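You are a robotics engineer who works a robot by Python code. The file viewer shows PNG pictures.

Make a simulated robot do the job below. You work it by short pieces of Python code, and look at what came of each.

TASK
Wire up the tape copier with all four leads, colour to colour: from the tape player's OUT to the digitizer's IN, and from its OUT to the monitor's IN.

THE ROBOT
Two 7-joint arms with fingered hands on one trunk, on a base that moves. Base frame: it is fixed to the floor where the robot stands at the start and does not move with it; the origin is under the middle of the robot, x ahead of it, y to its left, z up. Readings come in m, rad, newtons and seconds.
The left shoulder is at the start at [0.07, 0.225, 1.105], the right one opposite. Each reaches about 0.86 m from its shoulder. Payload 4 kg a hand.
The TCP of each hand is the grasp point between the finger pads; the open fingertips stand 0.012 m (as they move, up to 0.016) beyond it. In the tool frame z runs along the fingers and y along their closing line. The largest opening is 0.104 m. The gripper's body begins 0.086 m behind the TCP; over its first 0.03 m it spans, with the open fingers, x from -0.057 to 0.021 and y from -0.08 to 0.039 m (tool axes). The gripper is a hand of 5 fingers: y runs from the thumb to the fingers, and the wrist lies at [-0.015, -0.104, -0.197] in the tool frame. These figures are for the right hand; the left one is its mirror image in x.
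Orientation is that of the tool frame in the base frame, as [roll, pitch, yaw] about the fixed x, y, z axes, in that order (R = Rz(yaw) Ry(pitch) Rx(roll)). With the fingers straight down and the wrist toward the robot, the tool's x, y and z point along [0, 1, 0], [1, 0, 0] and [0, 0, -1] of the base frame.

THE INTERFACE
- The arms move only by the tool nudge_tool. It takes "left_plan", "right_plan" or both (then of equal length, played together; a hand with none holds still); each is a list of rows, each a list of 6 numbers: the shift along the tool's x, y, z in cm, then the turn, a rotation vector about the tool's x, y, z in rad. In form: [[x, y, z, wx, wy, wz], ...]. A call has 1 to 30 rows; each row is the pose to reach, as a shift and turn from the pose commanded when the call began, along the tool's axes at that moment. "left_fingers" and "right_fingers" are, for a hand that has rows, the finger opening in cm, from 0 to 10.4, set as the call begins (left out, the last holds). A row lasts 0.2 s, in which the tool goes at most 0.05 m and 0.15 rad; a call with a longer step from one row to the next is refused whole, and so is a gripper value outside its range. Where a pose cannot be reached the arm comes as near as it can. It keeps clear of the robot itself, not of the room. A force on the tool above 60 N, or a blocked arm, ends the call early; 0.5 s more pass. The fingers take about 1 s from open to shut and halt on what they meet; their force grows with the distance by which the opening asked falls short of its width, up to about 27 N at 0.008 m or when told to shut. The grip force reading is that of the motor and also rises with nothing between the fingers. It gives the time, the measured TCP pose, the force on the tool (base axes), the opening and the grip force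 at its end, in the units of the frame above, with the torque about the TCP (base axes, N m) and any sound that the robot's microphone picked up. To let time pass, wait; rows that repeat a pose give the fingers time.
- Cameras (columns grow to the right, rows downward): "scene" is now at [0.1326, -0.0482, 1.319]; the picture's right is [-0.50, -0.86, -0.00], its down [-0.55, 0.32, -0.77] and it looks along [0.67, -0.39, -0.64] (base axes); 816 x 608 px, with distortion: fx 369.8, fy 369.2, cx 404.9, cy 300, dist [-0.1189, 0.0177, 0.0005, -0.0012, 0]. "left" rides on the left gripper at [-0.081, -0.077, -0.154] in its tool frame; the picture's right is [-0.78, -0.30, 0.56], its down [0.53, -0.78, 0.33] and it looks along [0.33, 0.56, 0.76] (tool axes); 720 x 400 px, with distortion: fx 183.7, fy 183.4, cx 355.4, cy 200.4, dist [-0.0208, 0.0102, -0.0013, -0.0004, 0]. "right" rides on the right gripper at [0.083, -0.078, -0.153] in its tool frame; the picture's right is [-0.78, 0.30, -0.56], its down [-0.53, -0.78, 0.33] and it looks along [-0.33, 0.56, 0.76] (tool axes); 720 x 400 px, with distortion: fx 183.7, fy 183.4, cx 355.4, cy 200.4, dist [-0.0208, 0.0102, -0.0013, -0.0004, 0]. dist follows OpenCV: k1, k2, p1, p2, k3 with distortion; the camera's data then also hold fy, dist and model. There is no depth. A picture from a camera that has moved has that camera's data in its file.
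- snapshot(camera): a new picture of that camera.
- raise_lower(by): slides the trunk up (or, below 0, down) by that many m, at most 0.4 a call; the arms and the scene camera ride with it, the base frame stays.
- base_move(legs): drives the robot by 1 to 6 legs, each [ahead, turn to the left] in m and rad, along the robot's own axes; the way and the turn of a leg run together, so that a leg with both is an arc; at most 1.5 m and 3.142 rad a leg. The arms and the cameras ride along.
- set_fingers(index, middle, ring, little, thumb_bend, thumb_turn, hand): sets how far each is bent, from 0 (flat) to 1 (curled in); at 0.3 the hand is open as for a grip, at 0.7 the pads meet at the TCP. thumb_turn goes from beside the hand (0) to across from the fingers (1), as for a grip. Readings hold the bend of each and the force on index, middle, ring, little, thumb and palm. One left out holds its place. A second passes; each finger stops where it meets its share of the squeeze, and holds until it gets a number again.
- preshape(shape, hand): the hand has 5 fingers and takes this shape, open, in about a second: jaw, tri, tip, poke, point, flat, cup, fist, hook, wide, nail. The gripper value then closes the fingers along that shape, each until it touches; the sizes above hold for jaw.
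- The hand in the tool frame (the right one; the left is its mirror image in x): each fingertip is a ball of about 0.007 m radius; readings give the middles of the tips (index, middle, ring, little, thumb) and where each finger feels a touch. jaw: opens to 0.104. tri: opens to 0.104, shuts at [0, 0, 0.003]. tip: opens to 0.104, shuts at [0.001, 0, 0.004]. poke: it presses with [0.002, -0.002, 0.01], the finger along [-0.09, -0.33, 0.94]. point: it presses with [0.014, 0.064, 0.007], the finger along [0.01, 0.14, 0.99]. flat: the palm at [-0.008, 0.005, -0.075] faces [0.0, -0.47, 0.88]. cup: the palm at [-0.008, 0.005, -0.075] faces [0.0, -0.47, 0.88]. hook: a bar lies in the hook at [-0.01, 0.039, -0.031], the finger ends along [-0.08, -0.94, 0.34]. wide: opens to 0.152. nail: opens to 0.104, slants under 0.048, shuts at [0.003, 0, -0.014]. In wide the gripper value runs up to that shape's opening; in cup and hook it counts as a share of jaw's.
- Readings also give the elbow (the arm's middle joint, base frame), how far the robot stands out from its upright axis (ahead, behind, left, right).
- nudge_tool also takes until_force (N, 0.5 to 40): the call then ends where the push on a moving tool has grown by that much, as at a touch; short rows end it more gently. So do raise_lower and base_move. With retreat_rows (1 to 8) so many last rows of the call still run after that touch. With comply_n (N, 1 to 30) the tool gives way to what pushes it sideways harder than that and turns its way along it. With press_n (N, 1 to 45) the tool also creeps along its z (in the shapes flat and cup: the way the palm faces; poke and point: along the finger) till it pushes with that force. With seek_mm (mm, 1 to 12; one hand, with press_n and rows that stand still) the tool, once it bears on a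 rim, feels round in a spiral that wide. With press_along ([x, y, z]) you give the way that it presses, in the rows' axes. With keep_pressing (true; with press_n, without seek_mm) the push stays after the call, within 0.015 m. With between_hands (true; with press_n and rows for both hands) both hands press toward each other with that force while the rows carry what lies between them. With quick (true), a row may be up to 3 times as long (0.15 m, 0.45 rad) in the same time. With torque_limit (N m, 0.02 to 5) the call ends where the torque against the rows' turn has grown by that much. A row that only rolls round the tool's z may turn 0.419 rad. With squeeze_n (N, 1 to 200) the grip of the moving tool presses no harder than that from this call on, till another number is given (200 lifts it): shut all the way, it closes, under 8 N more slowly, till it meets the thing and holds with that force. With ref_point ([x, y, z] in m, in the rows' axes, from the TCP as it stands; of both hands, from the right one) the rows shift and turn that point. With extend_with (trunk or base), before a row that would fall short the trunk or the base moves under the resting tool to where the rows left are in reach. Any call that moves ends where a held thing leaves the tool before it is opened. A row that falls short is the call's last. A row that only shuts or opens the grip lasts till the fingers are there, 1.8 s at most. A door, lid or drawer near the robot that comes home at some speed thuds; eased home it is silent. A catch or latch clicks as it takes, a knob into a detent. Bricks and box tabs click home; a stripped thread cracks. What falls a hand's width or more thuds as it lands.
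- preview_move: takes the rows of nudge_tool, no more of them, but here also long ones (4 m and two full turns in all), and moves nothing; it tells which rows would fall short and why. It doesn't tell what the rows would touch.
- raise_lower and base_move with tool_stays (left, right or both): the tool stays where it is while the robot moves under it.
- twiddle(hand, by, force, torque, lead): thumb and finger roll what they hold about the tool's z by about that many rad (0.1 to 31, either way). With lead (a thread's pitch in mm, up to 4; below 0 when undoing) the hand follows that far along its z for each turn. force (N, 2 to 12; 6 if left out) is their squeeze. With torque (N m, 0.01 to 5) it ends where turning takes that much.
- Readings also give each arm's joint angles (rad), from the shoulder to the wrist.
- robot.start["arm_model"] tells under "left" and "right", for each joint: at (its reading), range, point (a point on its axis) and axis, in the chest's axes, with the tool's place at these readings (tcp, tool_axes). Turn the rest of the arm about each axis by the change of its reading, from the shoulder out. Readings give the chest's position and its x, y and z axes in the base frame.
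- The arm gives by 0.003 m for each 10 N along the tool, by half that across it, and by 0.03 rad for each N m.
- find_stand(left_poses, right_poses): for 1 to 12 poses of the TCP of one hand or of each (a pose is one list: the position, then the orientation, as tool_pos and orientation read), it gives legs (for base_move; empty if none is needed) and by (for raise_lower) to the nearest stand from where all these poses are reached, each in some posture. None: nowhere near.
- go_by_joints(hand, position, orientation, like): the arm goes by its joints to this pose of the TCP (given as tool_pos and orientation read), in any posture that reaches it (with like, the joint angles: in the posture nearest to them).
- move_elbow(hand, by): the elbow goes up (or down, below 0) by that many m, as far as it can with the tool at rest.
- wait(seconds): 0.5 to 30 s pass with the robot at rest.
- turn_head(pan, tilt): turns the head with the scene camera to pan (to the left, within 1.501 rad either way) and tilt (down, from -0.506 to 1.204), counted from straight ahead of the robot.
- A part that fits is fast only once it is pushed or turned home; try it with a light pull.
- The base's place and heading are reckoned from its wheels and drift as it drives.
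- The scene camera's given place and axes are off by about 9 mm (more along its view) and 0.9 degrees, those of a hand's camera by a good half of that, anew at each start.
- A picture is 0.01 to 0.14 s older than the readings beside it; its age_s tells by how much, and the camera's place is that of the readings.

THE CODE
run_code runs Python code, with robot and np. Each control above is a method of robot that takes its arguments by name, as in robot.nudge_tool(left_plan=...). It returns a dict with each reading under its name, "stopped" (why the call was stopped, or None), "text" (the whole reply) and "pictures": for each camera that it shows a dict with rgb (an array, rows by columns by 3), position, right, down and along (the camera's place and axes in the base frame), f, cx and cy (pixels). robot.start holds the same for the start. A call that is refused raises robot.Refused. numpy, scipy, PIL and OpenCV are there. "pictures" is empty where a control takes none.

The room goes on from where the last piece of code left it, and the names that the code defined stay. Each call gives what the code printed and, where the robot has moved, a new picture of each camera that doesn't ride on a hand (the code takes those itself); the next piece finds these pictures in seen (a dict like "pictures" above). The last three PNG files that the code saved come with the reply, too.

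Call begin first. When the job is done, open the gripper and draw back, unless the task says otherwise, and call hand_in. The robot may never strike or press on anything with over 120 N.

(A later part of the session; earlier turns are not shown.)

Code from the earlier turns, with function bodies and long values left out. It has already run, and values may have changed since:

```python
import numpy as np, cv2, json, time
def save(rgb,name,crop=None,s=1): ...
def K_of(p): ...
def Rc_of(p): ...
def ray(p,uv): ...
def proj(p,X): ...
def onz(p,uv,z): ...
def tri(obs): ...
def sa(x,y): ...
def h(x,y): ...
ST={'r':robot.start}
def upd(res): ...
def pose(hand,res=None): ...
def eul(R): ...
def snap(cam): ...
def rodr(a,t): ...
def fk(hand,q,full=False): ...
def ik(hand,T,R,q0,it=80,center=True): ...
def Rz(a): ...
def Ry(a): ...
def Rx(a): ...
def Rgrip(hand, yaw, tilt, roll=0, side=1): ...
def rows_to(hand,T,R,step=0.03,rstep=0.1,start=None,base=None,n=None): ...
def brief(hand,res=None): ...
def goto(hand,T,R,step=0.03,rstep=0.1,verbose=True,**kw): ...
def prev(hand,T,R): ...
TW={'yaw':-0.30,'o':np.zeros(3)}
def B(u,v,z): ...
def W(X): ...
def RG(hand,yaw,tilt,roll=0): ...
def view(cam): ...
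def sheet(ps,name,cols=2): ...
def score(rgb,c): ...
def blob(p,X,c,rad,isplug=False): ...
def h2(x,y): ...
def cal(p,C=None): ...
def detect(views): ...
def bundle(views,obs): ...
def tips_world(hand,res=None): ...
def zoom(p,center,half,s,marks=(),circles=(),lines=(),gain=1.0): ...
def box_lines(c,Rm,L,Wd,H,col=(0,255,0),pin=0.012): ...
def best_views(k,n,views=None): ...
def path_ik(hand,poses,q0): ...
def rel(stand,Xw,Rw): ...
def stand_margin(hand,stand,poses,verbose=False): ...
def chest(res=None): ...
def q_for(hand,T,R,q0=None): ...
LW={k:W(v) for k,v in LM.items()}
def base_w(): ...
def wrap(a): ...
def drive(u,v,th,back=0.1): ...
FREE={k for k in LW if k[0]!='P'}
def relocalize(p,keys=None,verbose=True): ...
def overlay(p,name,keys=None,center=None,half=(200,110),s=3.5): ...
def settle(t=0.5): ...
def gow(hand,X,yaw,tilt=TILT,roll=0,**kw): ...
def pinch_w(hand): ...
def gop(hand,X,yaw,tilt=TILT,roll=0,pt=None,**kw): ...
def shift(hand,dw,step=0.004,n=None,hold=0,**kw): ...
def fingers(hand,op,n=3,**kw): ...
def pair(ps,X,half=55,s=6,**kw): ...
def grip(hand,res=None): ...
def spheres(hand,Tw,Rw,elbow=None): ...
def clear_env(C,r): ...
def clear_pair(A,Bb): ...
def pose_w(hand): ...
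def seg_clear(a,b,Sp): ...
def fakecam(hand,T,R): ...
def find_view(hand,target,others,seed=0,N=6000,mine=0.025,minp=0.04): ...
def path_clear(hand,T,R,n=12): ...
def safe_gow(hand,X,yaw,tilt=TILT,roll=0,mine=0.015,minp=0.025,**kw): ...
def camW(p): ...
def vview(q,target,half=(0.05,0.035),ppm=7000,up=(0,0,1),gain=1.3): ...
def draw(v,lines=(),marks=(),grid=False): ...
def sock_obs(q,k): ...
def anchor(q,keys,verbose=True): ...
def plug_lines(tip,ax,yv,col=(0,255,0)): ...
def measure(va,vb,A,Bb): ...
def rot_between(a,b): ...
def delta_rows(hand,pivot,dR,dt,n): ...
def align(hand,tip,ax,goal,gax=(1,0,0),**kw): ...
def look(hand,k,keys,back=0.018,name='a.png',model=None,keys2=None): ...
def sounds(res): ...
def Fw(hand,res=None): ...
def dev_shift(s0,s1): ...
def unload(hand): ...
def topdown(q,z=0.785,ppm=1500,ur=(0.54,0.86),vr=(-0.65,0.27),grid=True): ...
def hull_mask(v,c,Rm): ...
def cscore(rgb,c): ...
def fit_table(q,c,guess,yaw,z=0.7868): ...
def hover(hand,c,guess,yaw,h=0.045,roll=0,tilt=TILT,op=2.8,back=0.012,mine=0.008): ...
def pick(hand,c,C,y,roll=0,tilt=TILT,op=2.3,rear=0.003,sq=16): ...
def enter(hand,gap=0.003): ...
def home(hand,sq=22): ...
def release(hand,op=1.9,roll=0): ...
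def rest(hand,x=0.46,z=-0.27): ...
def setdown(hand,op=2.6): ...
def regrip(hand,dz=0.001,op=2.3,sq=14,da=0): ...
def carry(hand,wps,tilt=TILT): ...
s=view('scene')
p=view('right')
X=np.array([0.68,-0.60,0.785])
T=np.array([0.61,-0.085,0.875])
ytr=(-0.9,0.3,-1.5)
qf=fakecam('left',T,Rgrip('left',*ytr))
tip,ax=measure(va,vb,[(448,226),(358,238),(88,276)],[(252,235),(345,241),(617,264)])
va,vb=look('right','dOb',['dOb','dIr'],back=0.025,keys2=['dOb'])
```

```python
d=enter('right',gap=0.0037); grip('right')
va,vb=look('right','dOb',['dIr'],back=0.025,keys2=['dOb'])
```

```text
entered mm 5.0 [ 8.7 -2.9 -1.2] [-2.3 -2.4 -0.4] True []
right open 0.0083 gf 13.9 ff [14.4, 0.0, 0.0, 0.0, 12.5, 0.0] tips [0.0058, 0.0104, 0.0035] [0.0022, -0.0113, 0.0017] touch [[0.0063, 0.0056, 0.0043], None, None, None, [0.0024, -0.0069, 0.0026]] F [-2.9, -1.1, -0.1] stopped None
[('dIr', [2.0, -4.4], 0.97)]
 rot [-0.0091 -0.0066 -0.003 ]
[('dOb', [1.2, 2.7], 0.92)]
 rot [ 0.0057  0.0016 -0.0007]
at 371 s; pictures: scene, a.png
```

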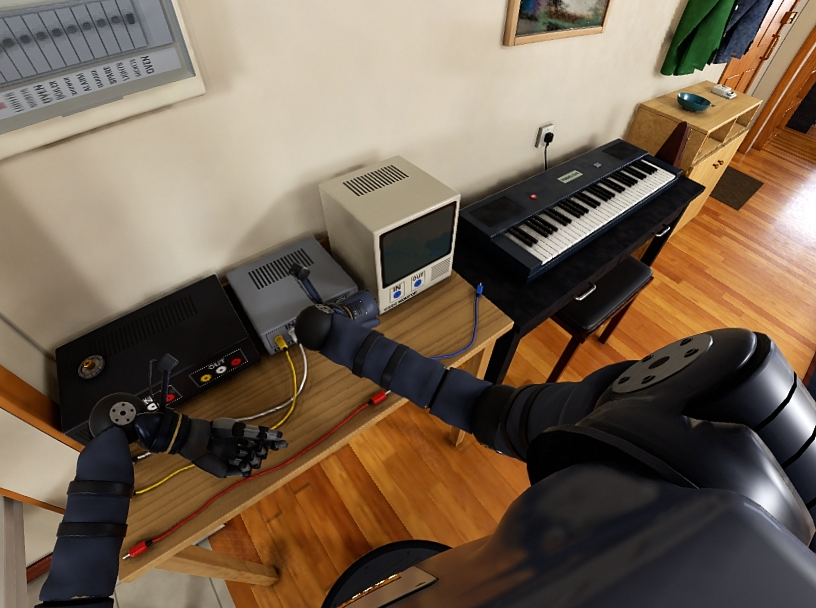

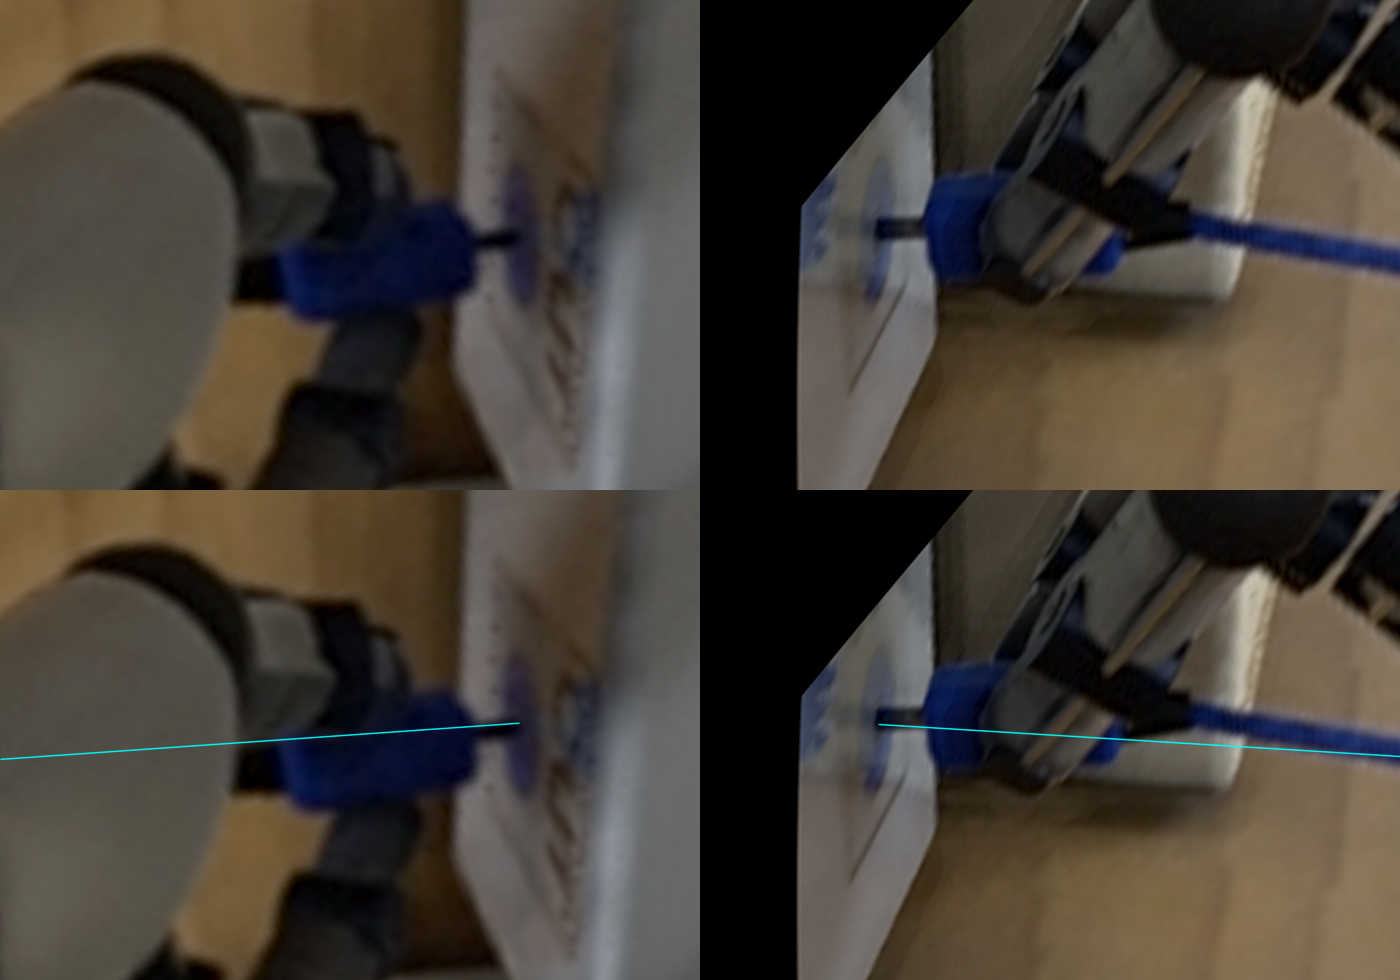

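```python
tip,ax=measure(va,vb,[(519,238),(474,242),(208,286)],[(178,228),(223,228),(490,222)])
rear=tri([(va,(208,286)),(vb,(490,222))])[0]; off=rear-LW['dOb']; print(off)
shift('right',(0,-off[1]*0.5,-off[2]*0.5),hold=2); settle(); print(Fw('right')); grip('right')
ST['gap']=0.0017
for i in range(2):
    res=shift('right',(0.003,0,0),step=0.001,hold=2,until_force=8); print(sounds(res),(pinch_w('right')-ST['p0'])*1000,Fw('right')); grip('right')
va,vb=look('right','dOb',['dIr'],back=0.025,keys2=['dOb'])
```

```text
[ 0.8324 -0.3309  0.8242] [array([ 1. , -0.1]), array([1. , 0.2])]
[ 0.8257 -0.3308  0.8246] [array([ 1.6, -0.2]), array([1.6, 0.3])]
[ 0.7872 -0.3336  0.8269] [array([ 3. , -0.4]), array([3. , 0.1])]
len 0.04533089280034323
yaw 0.060 pitch -0.061
[-0.0452 -0.0032  0.0034]
[-0.8 -0.5 -0.4]
right open 0.0077 gf 5.6 ff [8.1, 0.0, 0.1, 0.0, 8.2, 0.0] tips [0.0011, 0.0088, 0.0035] [0.0051, -0.0095, 0.0017] touch [[0.0023, 0.0082, 0.0039], None, None, None, [0.004, -0.0046, 0.003]] F [-0.5, 1.4, 0.4] stopped None
[] [11.8727  1.6382 -1.498 ] [-2.7 -0.1  0.1]
right open 0.0089 gf 14.0 ff [11.9, 0.1, 0.1, 0.0, 11.9, 0.1] tips [0.0011, 0.008, 0.0026] [0.0023, -0.0108, 0.0023] touch [[0.0013, 0.0076, 0.003], None, None, None, [0.0024, -0.0048, 0.0022]] F [-2.2, 0.3, 0.0] stopped None
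[] [12.9894  0.8969 -2.202 ] [-5.3 -0.1  0.2]
right open 0.0087 gf 13.7 ff [12.6, 0.0, 0.0, 0.0, 11.9, 0.0] tips [0.0011, 0.008, 0.0026] [0.0007, -0.0094, 0.0019] touch [[0.0017, 0.0082, 0.0028], None, None, None, [0.0005, -0.0051, 0.0017]] F [-5.5, 0.9, 0.4] stopped None
[('dIr', [0.8, -3.7], 0.96)]
 rot [-0.0034 -0.0052 -0.0011]
[('dOb', [-4.7, -0.0], 0.93)]
 rot [ 0.0051 -0.      0.0029]
at 375 s; pictures: scene, a.png
```

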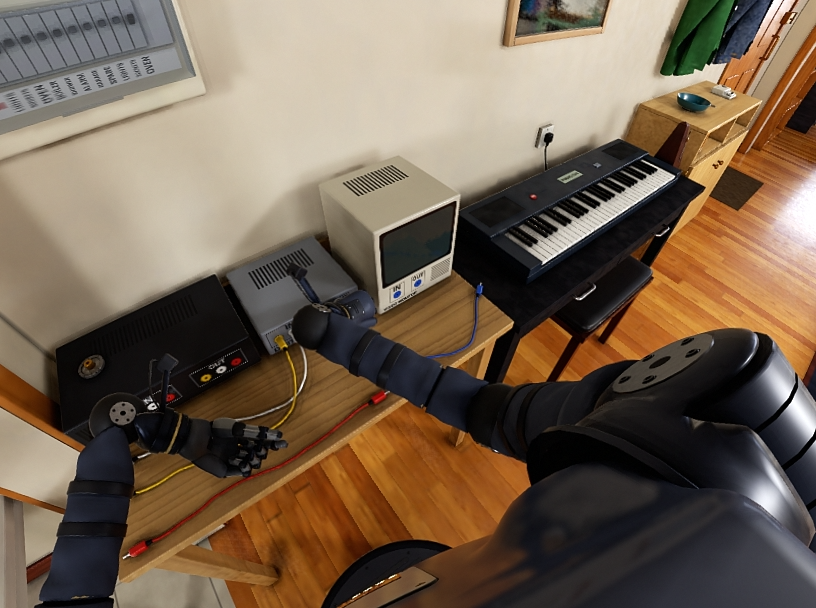

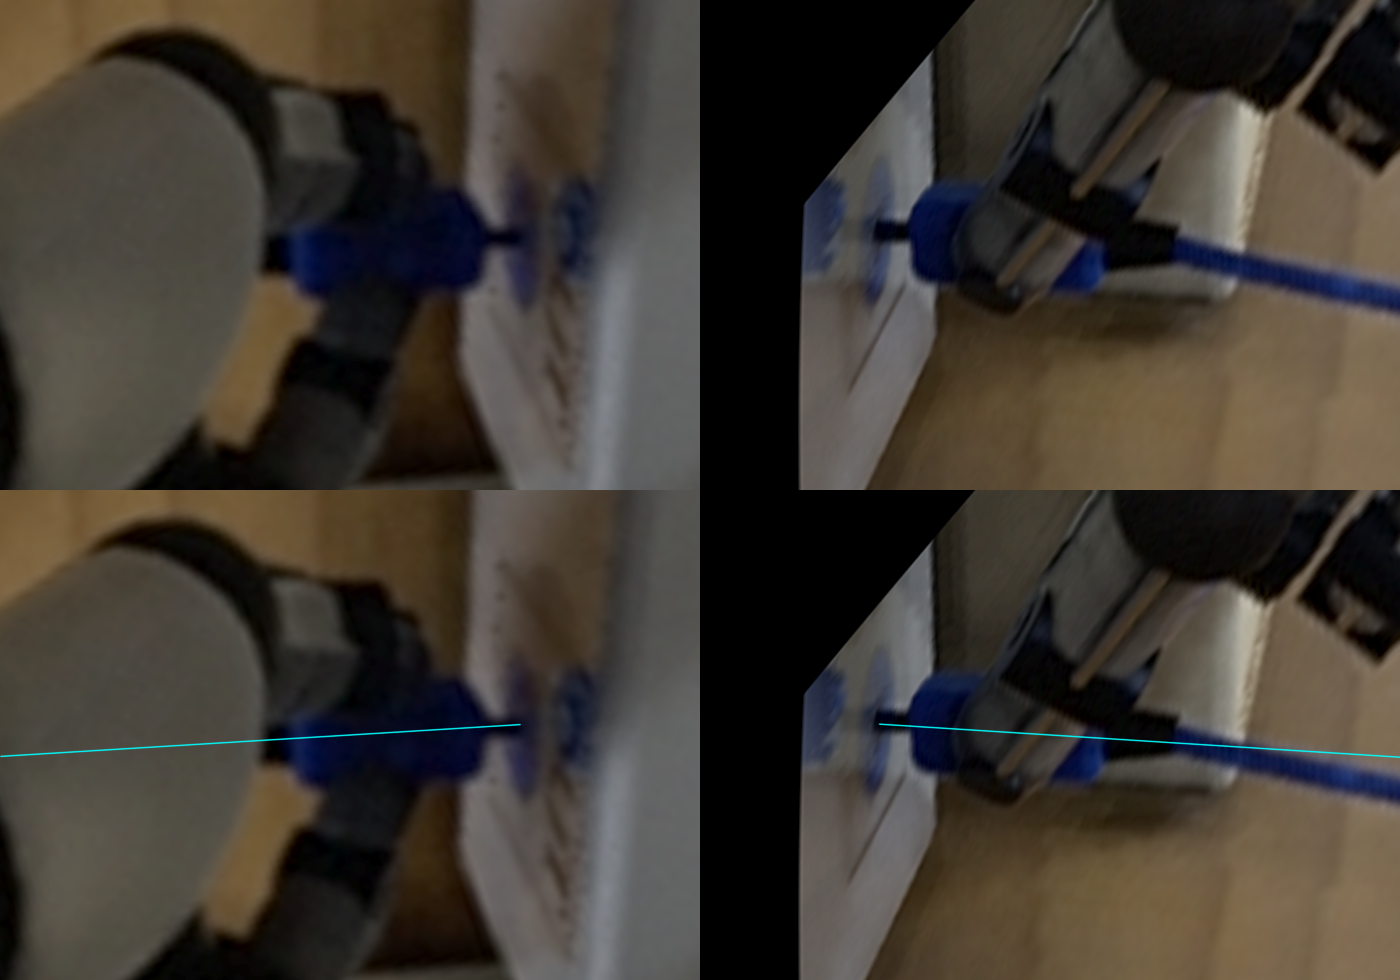

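```python
ST['gap']=0.004
print(home('right',sq=21))
va,vb=look('right','dOb',['dIr'],back=0.025,keys2=['dOb'])
```

```text
right open 0.0076 gf 21.4 ff [18.4, 0.0, 0.1, 0.0, 17.5, 0.1] tips [0.0011, 0.008, 0.0026] [0.0007, -0.0094, 0.0019] touch [[0.0007, 0.0081, 0.0032], None, None, None, [0.0007, -0.0051, 0.002]] F [-5.4, 1.4, -1.2] stopped None
[] depth 11.1 [-8.8 -1.3  0.5] None
['heard: snap'] depth 15.7 [-8.1 -1.1  0.8] None
[] depth 15.1 [-10.1   0.3   0.2] None
right open 0.0075 gf 20.9 ff [19.0, 0.0, 0.0, 0.0, 19.0, 0.1] tips [0.0007, 0.0076, 0.0031] [0.0021, -0.0092, 0.0019] touch [[0.0008, 0.0081, 0.0032], None, None, None, [0.001, -0.0056, 0.0023]] F [-10.1, 3.6, -0.4] stopped None
True
[('dIr', [0.2, -6.3], 0.95)]
 rot [-0.0002 -0.0079 -0.0003]
no anchor
at 379 s; pictures: scene, a.png
```

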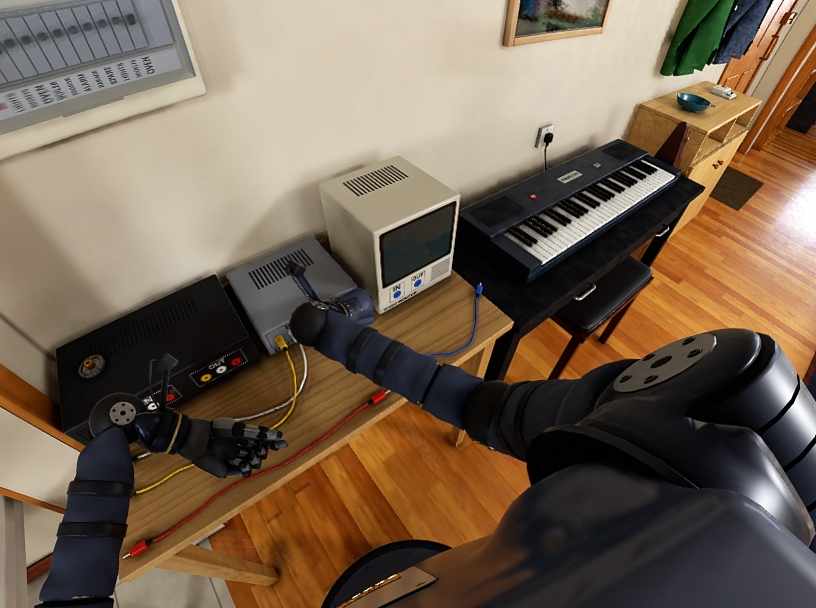

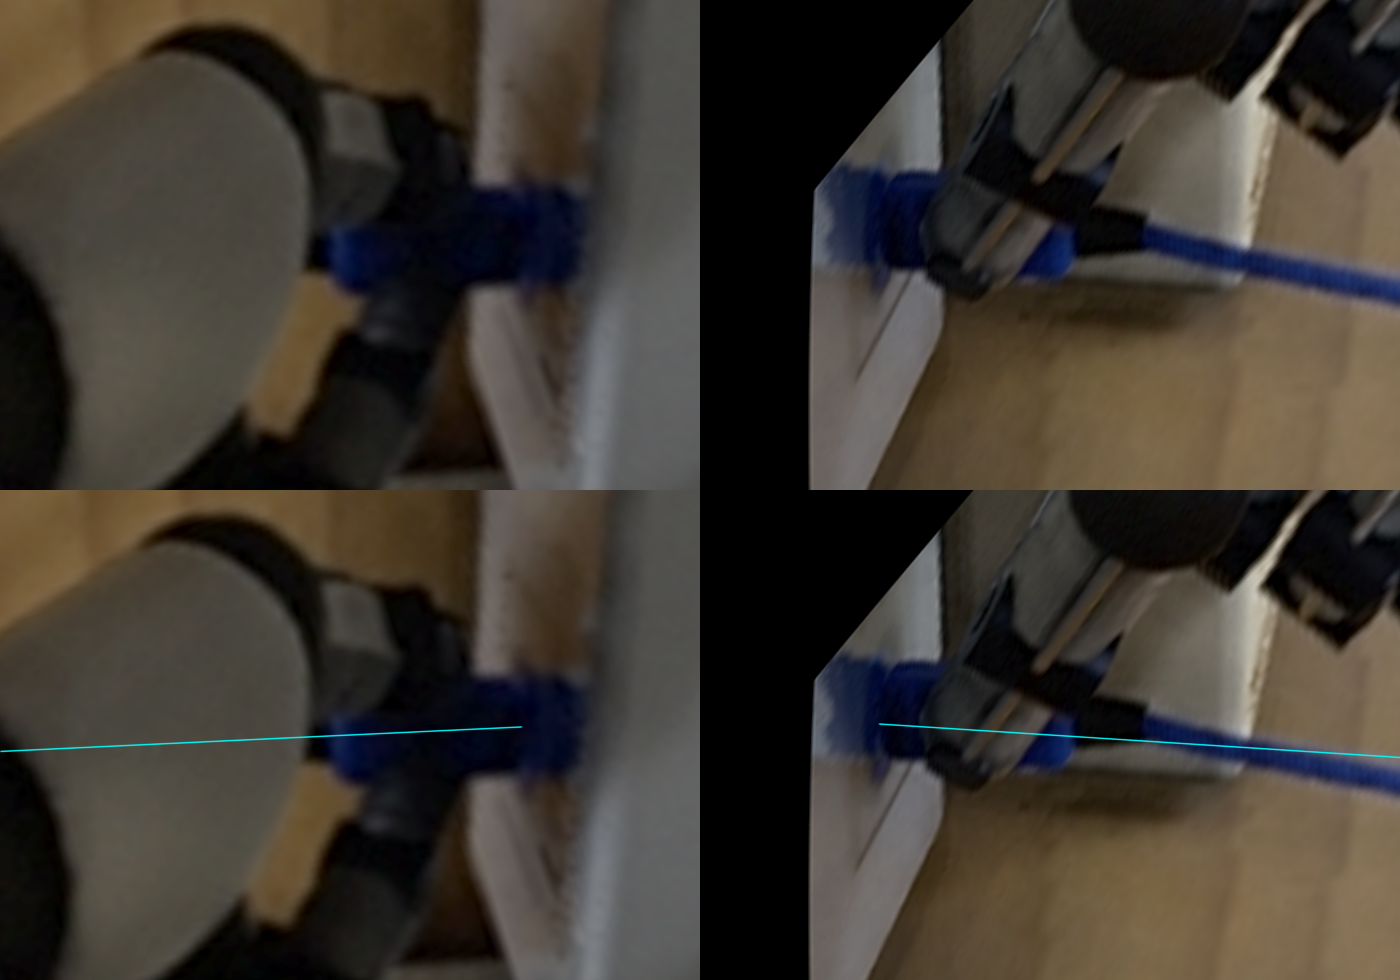

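```python
release('right',op=2.0); FREE.discard('dOb')
va,vb=look('right','dOb',['dIr'],back=0.025,name='b.png')
rest('left')
safe_gow('right',(0.66,-0.33,0.97),0.8,step=0.02); settle()
s=view('scene'); p=view('right')
save(np.vstack([topdown(camW(s),vr=(-0.7,0.25)),topdown(camW(p),vr=(-0.7,0.25))]),'a.png')
```

```text
unload [-9.9 -0.2  0. ]
unload [-4.3 -0.8 -0.8]
unload [-1.7 -0.2 -0.4]
unload [ 0.7 -1.4  1.4]
right open 0.0215 gf 0.1 ff [0.0, 0.0, 0.0, 0.1, 0.0, 0.0] tips [0.001, 0.0177, 0.0044] [0.0008, -0.0173, 0.0032] touch None F [-0.7, -0.4, 0.5] stopped None
None []
None []
[('dIr', [0.1, -3.8], 0.96)]
 rot [ 0.     -0.0047 -0.0001]
no anchor
clear (np.float64(0.046), np.float64(0.136))
left err mm [-1.2 -0.1  0.2] rad [-0.002 -0.004  0.002] F [-0.3, -0.5, 0.1] stopped None
left pos [0.7283, -0.0259, 0.9869] F [-0.3, -0.5, 0.1] open 0.0275 ff [0.0, 0.1, 0.1, 0.0, 0.0, 0.0] q [-0.117, 0.96, -0.129, 2.384, 0.438, -1.121, 1.58] elb [0.4248, 0.3252, 1.0646] stopped None
clear (np.float64(0.023), np.float64(0.293))
right err mm [ 1.4  1.4 -1.5] rad [0.003 0.003 0.002] F [-0.2, 0.6, 0.0] stopped None
at 396 s; pictures: scene, b.png, a.png
```

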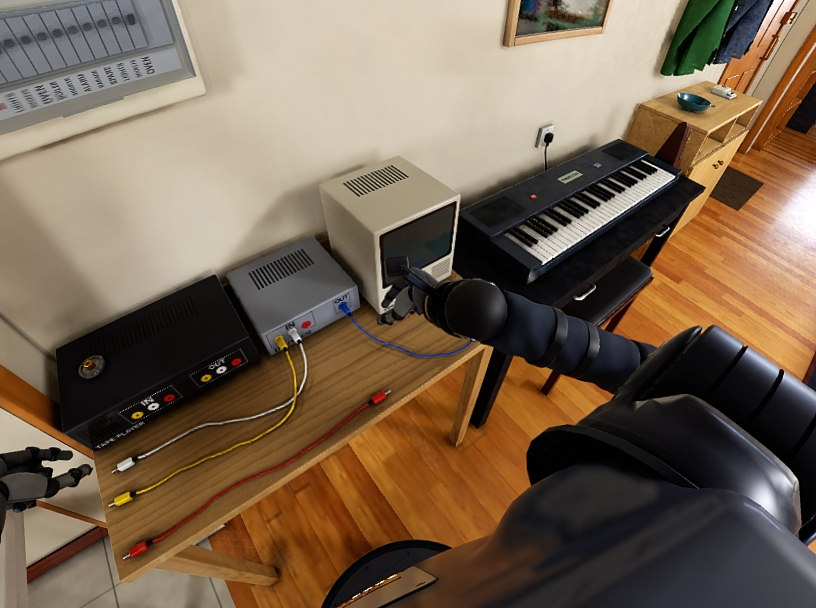

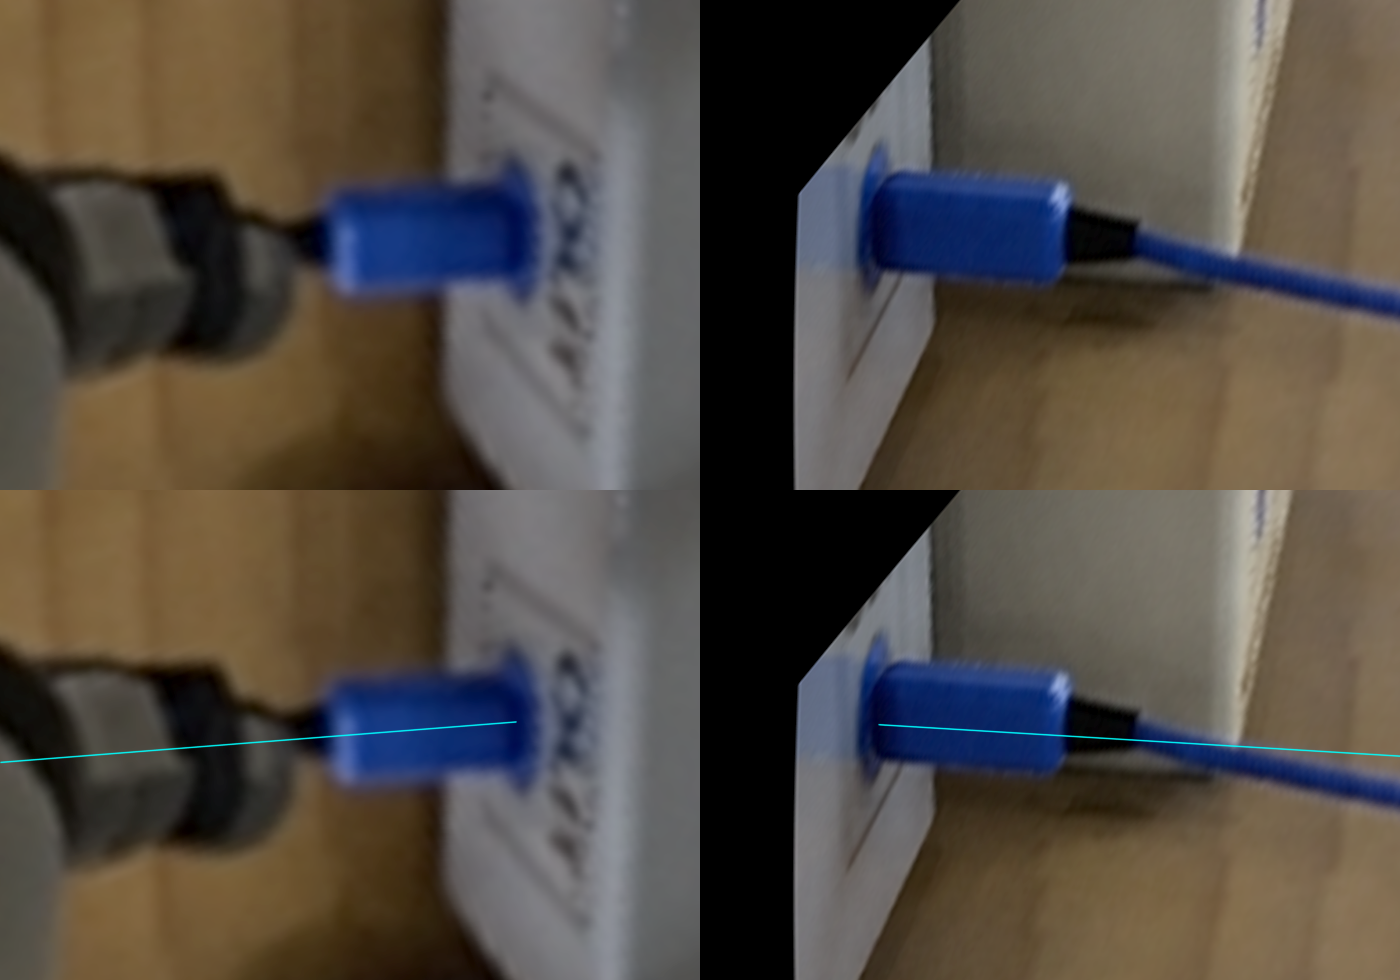

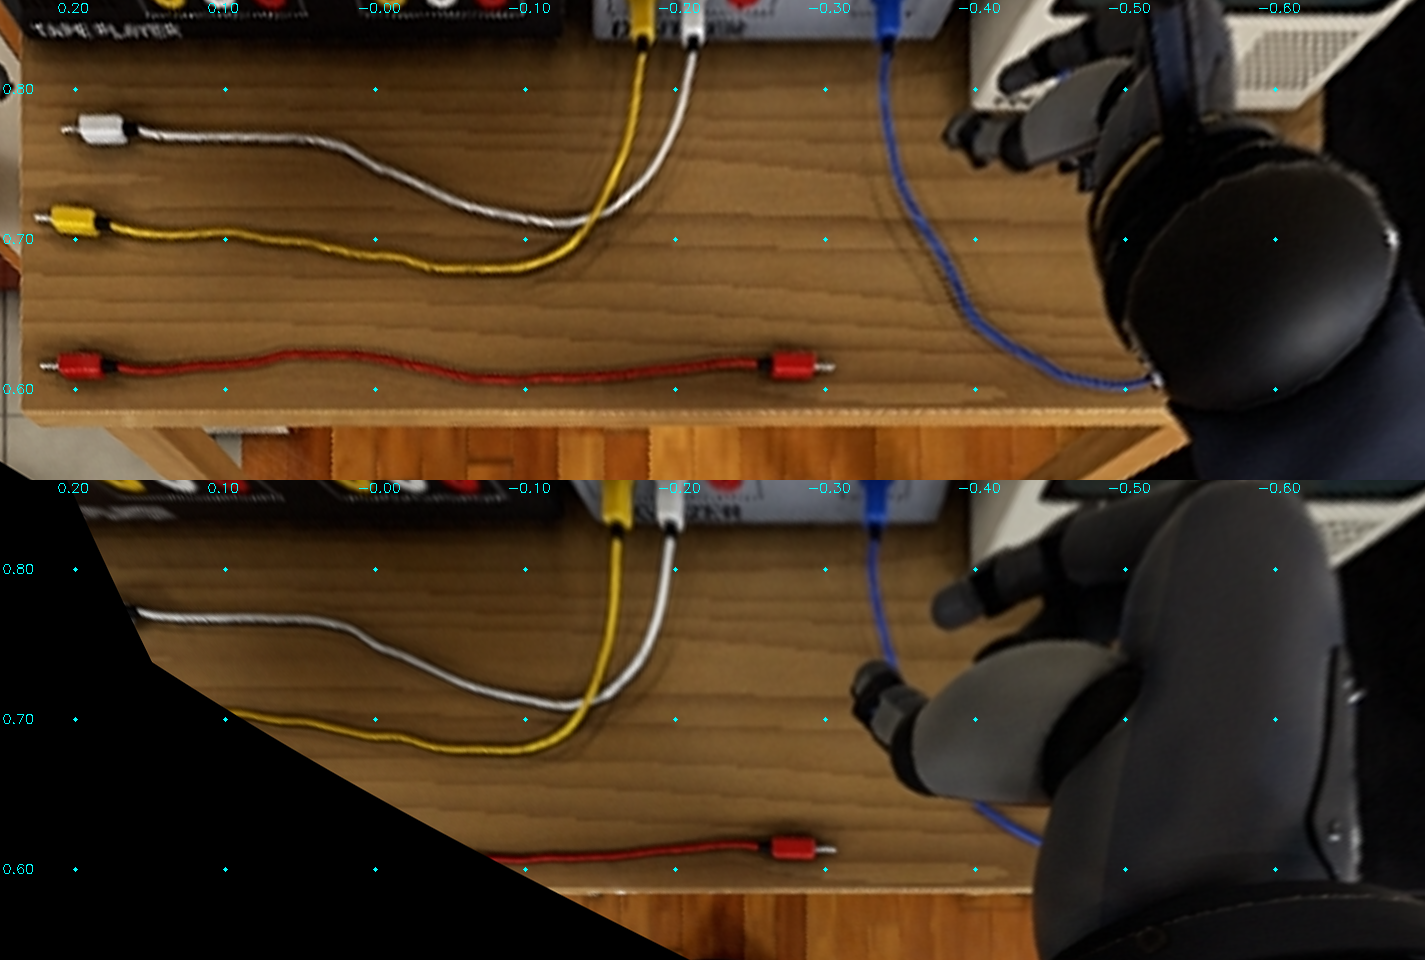

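```python
rest('right')
upd(robot.turn_head(pan=0.2,tilt=0.85))
drive(0.2,-0.53,0,back=0.08); settle()
LW['PRr']=np.array([0.615,-0.279,0.787]); LW['PLr']=np.array([0.615,0.196,0.787]); LW['PLy']=np.array([0.712,0.20,0.787])
s=view('scene'); overlay(s,'a.png',keys=sorted(FREE)+['PLw','PLr','PRr'],center=B(0.75,-0.3,0.8))
```

```text
clear (np.float64(0.09), np.float64(0.365))
right err mm [-0.6 -0.8  1.6] rad [-0.003 -0.004 -0.006] F [0.3, 0.2, 0.2] stopped None
right pos [0.5796, -0.5027, 0.9858] F [0.3, 0.2, 0.2] open 0.0215 ff [0.0, 0.0, 0.0, 0.1, 0.1, 0.1] q [-0.108, 1.016, -0.157, 2.388, 0.443, -1.096, 1.635] elb [0.1316, -0.6304, 1.077] stopped None
[[-0.089, 0.0], [0.0, -1.525], [0.463, 0.0], [0.0, 1.571], [0.08, 0.0]] None [ 0.203 -0.544 -0.04 ]
at 411 s; pictures: scene, a.png
```

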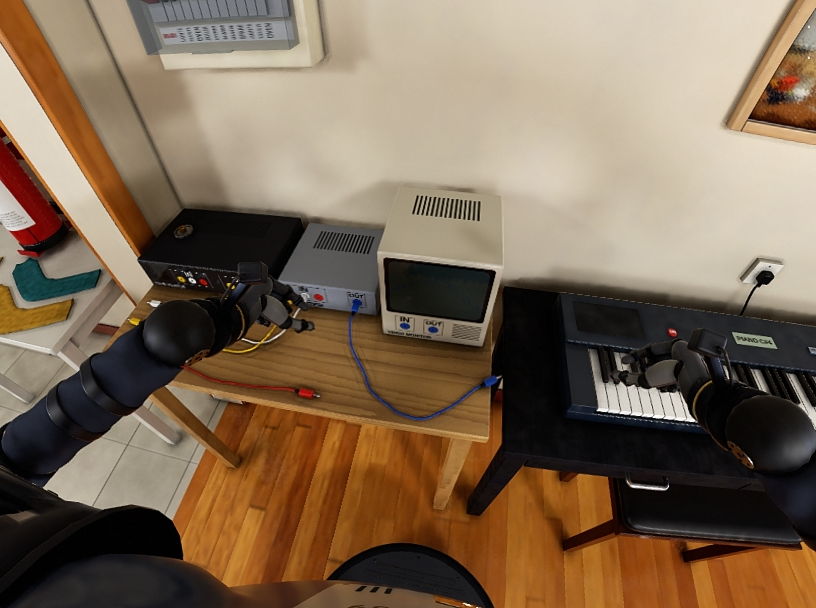

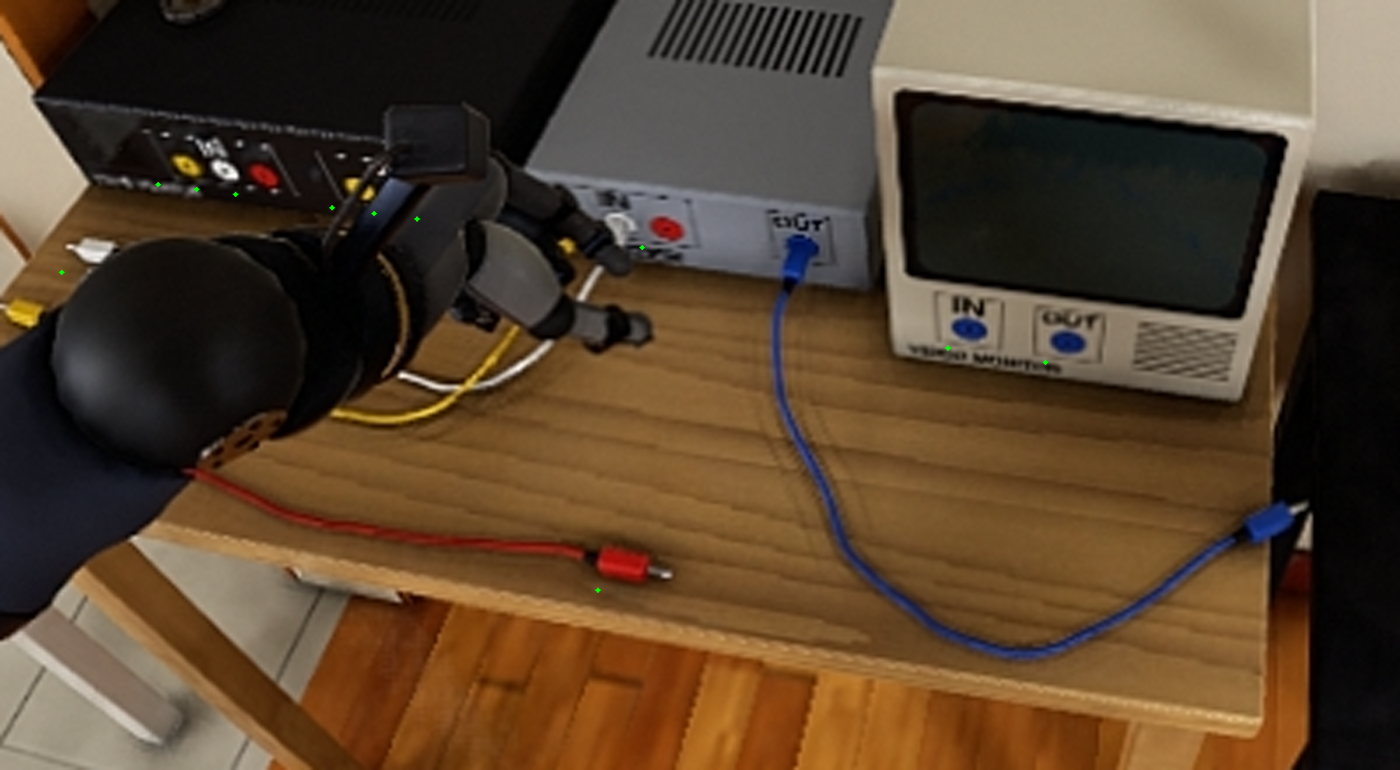

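```python
def coarse(p,keys):
    q=cal(p); sc={c:cv2.GaussianBlur(cscore(p['rgb'],c).astype(np.float32),(0,0),1.5) for c in 'ryb'}
    keys=[k for k in keys if k[-1]!='w']; X=np.array([B(*LW[k]) for k in keys]); best=None
    for dx in np.arange(-0.04,0.041,0.003):
        for dy in np.arange(-0.04,0.041,0.003):
            uv=np.round(proj(q,X+[dx,dy,0])).astype(int); v=sum(sc[k[-1]][y_,x_] for k,(x_,y_) in zip(keys,uv))
            if best is None or v>best[0]: best=(v,dx,dy)
    print('coarse',np.round(best,3)); TW['o']=TW['o']+[best[1],best[2],0]
ks=['tIy','tIw','tIr','dIr','mIb','mOb','PRr']
coarse(s,ks); relocalize(s,keys=ks); print(np.round(base_w(),3))
C,y=hover('left','r',LW['PRr'],-1.57); brief('left')
```

```text
coarse [ 4.94   0.014 -0.016]
7 shift [0.9 0.7 0. ] yaw -0.2615 res 0.15 0.42
7 shift [0. 0. 0.] yaw -0.2615 res 0.15 0.42
7 shift [0. 0. 0.] yaw -0.2615 res 0.15 0.42
[ 0.188 -0.539 -0.033]
clear (np.float64(0.042), np.float64(0.389))
left err mm [ 0.4  0.9 -0.2] rad [0.004 0.003 0.   ] F [0.4, 0.0, 0.2] stopped None
plug [ 0.6142 -0.2779  0.7868] yaw -1.650 fill 0.99
left pos [0.5558, -0.4212, 0.8347] F [0.4, 0.0, 0.1] open 0.0275 ff [0.0, 0.0, 0.1, 0.0, 0.0, 0.0] q [0.141, 1.396, -0.976, 1.915, 1.114, -0.009, 0.808] elb [0.3375, -0.0875, 1.1842] stopped None
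at 415 s; pictures: scene, a.png
```

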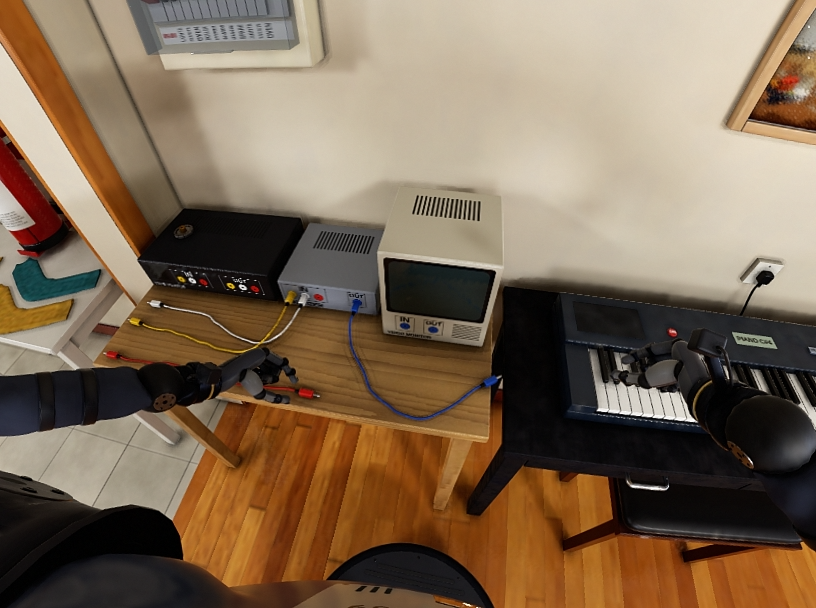

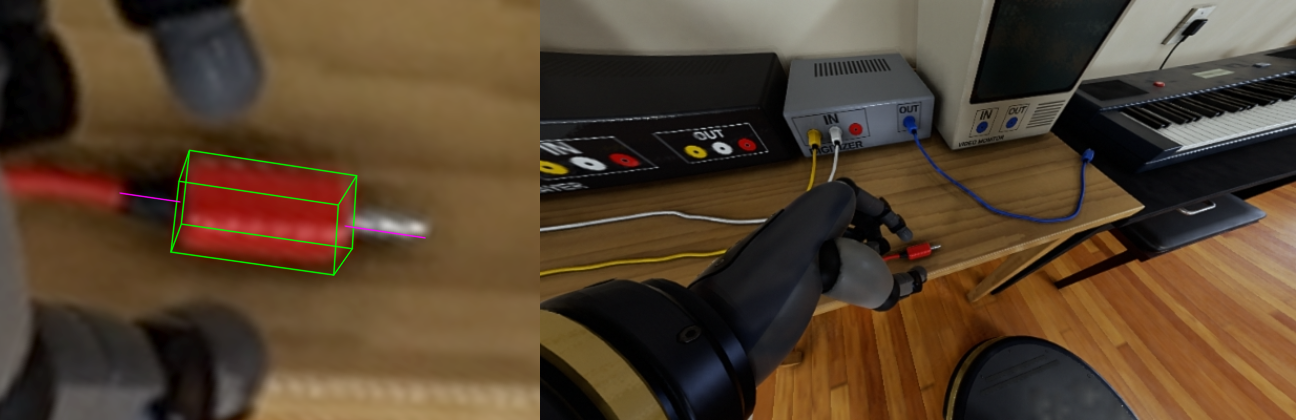

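```python
if pick('left','r',C,-1.61,op=2.5,sq=12,rear=0.0025):
    shift('left',(0.01,0,0.05),step=0.008); grip('left')
    upd(robot.move_elbow(hand='left',by=-0.14)); brief('left')
```

```text
pre err [-1.1  0.   1.3]
touch at [ 0.6138 -0.2764  0.7898] [None, None, None, None, [0.0049, -0.0223, 0.0122]] [0.0, 0.1, 0.1, 0.1, 2.2, 0.0] [0.  0.3 0.9]
left open 0.0125 gf 5.9 ff [4.4, 0.1, 0.0, 0.0, 4.6, 0.0] tips [-0.001, 0.0112, 0.0044] [-0.0011, -0.0116, 0.0019] touch [[-0.0011, 0.0069, 0.0027], None, None, None, [0.0004, -0.0066, 0.0027]] F [-0.4, 1.2, 0.1] stopped None
left open 0.0124 gf 5.3 ff [4.4, 0.1, 0.0, 0.0, 4.4, 0.0] tips [-0.0007, 0.0119, 0.0041] [-0.0011, -0.0116, 0.0019] touch [[-0.0016, 0.0074, 0.003], None, None, None, [-0.0011, -0.0049, 0.0017]] F [0.1, -0.6, -0.5] stopped None
left pos [0.5786, -0.4417, 0.8413] F [0.1, 0.0, 0.7] open 0.0125 ff [4.3, 0.1, 0.0, 0.0, 4.3, 0.0] q [0.757, 1.367, -1.567, 1.876, 1.11, -0.003, 0.887] elb [0.3725, -0.103, 1.191] stopped None
at 428 s; pictures: scene, a.png
```

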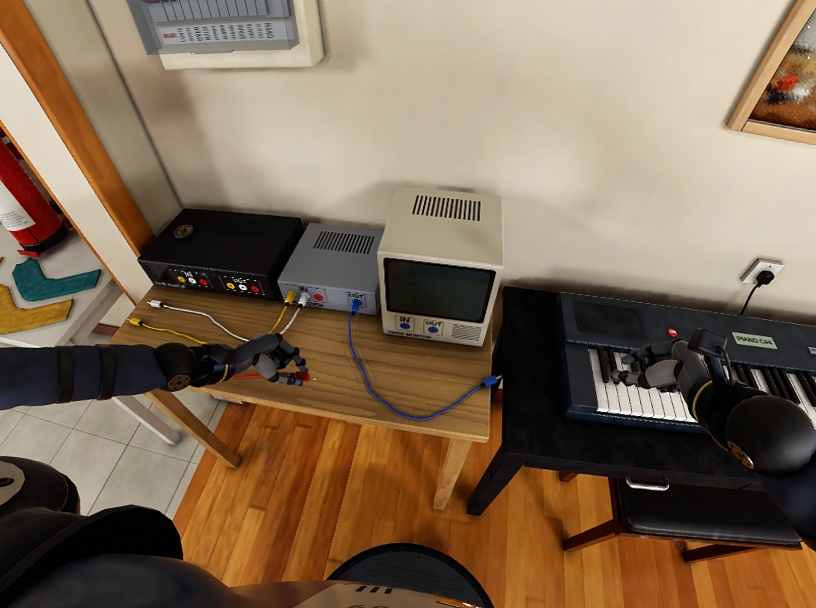

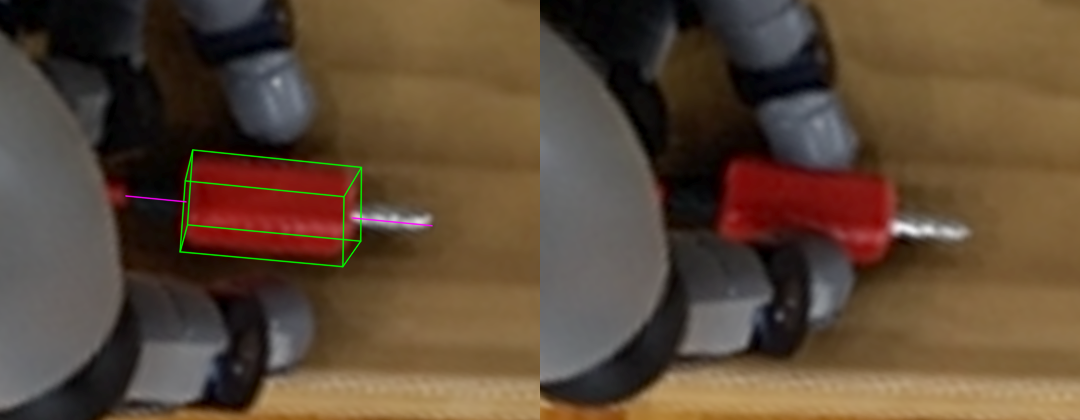

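```python
print(ST['r']['text'].split('\n')[-1])
carry('left',[((0.68,-0.275,0.85),-1.15,0)]); brief('left')
if ST['r']['left_elbow'][2]>1.08:
    res=upd(robot.move_elbow(hand='left',by=-0.14)); brief('left'); print(res['text'].split('\n')[-1])
```

```text
head pan, tilt: [0.199, 0.85]
clear (np.float64(0.048), np.float64(0.45)) left err mm [-1.2  1.1 -1.1] rad [ 0.001 -0.003  0.006] F [-0.1, -0.5, -1.0] stopped None
left open 0.0125 gf 6.1 ff [4.3, 0.0, 0.0, 0.1, 4.4, 0.0] tips [-0.0007, 0.0119, 0.0041] [-0.0018, -0.0119, 0.0016] touch [[-0.0017, 0.008, 0.0027], None, None, None, [-0.0012, -0.0065, 0.0014]] F [-0.4, -0.3, -0.1] stopped None
left pos [0.6339, -0.4563, 0.8536] F [-0.4, -0.3, -0.1] open 0.0125 ff [4.3, 0.0, 0.0, 0.1, 4.4, 0.0] q [-0.103, 1.033, -0.419, 1.976, 0.356, -0.571, 1.557] elb [0.303, -0.1223, 1.0796] stopped None
at 430 s; pictures: scene
```

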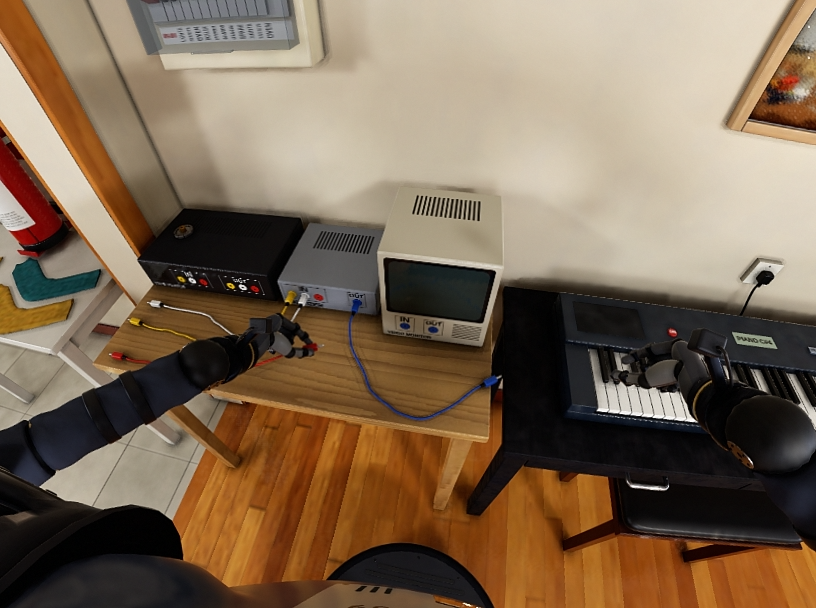

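```python
ok=carry('left',[((0.73,-0.262,0.85),-0.5,0.1),((0.768,-0.245,0.842),0,0.25),((0.782,-0.241,0.827),0,0.25)]); brief('left')
T=np.array([0.585,-0.485,0.875]); ytr=(0.76,0.3,1.45)
qf=fakecam('right',T,Rgrip('right',*ytr)); print(qf['position'],proj(qf,[LW['dIr'],LW['dIr']-[0.07,0,0]]))
safe_gow('right',T,*ytr,step=0.02,rstep=0.08); settle(); brief('right')
va,vb=look('left','dIr',['dIr'],back=0.033)
```

```text
clear (np.float64(0.057), np.float64(0.408)) left err mm [ 0.4  0.4 -0.2] rad [0.003 0.005 0.001] F [-0.4, 0.4, -0.8] stopped None
clear (np.float64(0.019), np.float64(0.342)) left err mm [-1.  -0.1 -0.3] rad [-0.    -0.002 -0.002] F [-0.5, -0.8, 0.8] stopped None
clear (np.float64(0.009), np.float64(0.342)) left err mm [ 0.6 -1.1  0.7] rad [-0.    -0.002 -0.002] F [0.7, 0.4, 0.9] stopped None
left open 0.0127 gf 5.0 ff [4.3, 0.0, 0.1, 0.0, 4.4, 0.0] tips [-0.0007, 0.0119, 0.0041] [-0.0018, -0.0119, 0.0016] touch [[-0.0008, 0.007, 0.0027], None, None, None, [-0.0007, -0.0062, 0.0033]] F [-0.1, 0.4, 0.5] stopped None
left pos [0.7377, -0.4487, 0.8285] F [-0.1, 0.4, 0.5] open 0.0127 ff [4.3, 0.0, 0.1, 0.0, 4.4, 0.0] q [0.227, 0.195, -0.387, 1.504, -0.803, -1.45, 2.145] elb [0.329, -0.3621, 0.9424] stopped None
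[ 0.7145 -0.5886  0.9774] [[ 60.6395  60.8859]
 [141.3472 125.5809]]
clear (np.float64(0.005), np.float64(0.067))
Traceback (most recent call last):
  File "code67", line 5, in <module>
    safe_gow('right',T,*ytr,step=0.02,rstep=0.08); settle(); brief('right')
    ~~~~~~~~^^^^^^^^^^^^^^^^^^^^^^^^^^^^^^^^^^^^^
  File "code24", line 10, in safe_gow
    assert c[0]>=mine and c[1]>=minp
           ^^^^^^^^^^^^^^^^^^^^^^^^^
AssertionError
at 436 s; pictures: scene
```

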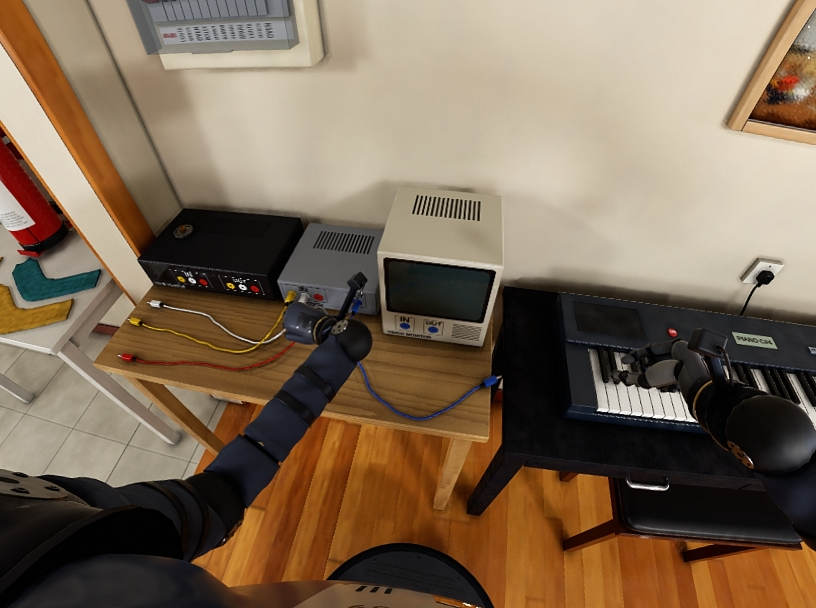

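```python
carry('left',[((0.782,-0.241,0.827),0,0.08)])
Tl,Rl=pose_w('left'); Sp=spheres('left',Tl+[0.035,0,0],Rl); print('camera clearance when home',clear_env(Sp[0][15:],Sp[1][15:]))
safe_gow('right',(0.58,-0.62,0.95),0.9,0.5,0.7,step=0.02,rstep=0.08)
T=np.array([0.58,-0.47,0.875]); ytr=(0.76,0.3,1.47)
safe_gow('right',T,*ytr,step=0.02,rstep=0.08); settle(); brief('right')
va,vb=look('left','dIr',['dIr'],back=0.033)
```

```text
clear (np.float64(0.011), np.float64(0.349)) left err mm [1.6 1.8 1.7] rad [-0.002  0.001 -0.002] F [0.1, 0.8, 0.6] stopped None
left open 0.0127 gf 5.3 ff [4.3, 0.0, 0.1, 0.0, 4.3, 0.0] tips [-0.0007, 0.0119, 0.0041] [-0.0018, -0.0119, 0.0016] touch [[-0.0007, 0.0066, 0.0027], None, None, None, [-0.001, -0.0058, 0.0031]] F [-0.3, 0.4, -0.3] stopped None
camera clearance when home 0.019575016456129107
clear (np.float64(0.056), np.float64(0.195))
right err mm [ 0.5 -0.8  0.7] rad [0.002 0.002 0.001] F [0.7, -0.1, -0.1] stopped None
clear (np.float64(0.027), np.float64(0.079))
right err mm [-0.4  1.4 -0.3] rad [-0.004 -0.005  0.003] F [0.6, 0.1, 0.5] stopped None
right pos [0.4862, -0.6216, 0.8752] F [-0.4, 0.4, -1.1] open 0.0215 ff [0.1, 0.1, 0.1, 0.0, 0.1, 0.1] q [0.414, 0.206, -0.691, 1.543, 1.23, -1.531, 1.799] elb [0.2171, -0.9148, 0.9621] stopped None
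[('dIr', [-2.2, 2.8], 0.96)]
 rot [0.0031 0.005  0.004 ]
[('dIr', [5.1, -1.6], 0.95)]
 rot [-0.0016 -0.0012 -0.004 ]
at 443 s; pictures: scene, a.png
```

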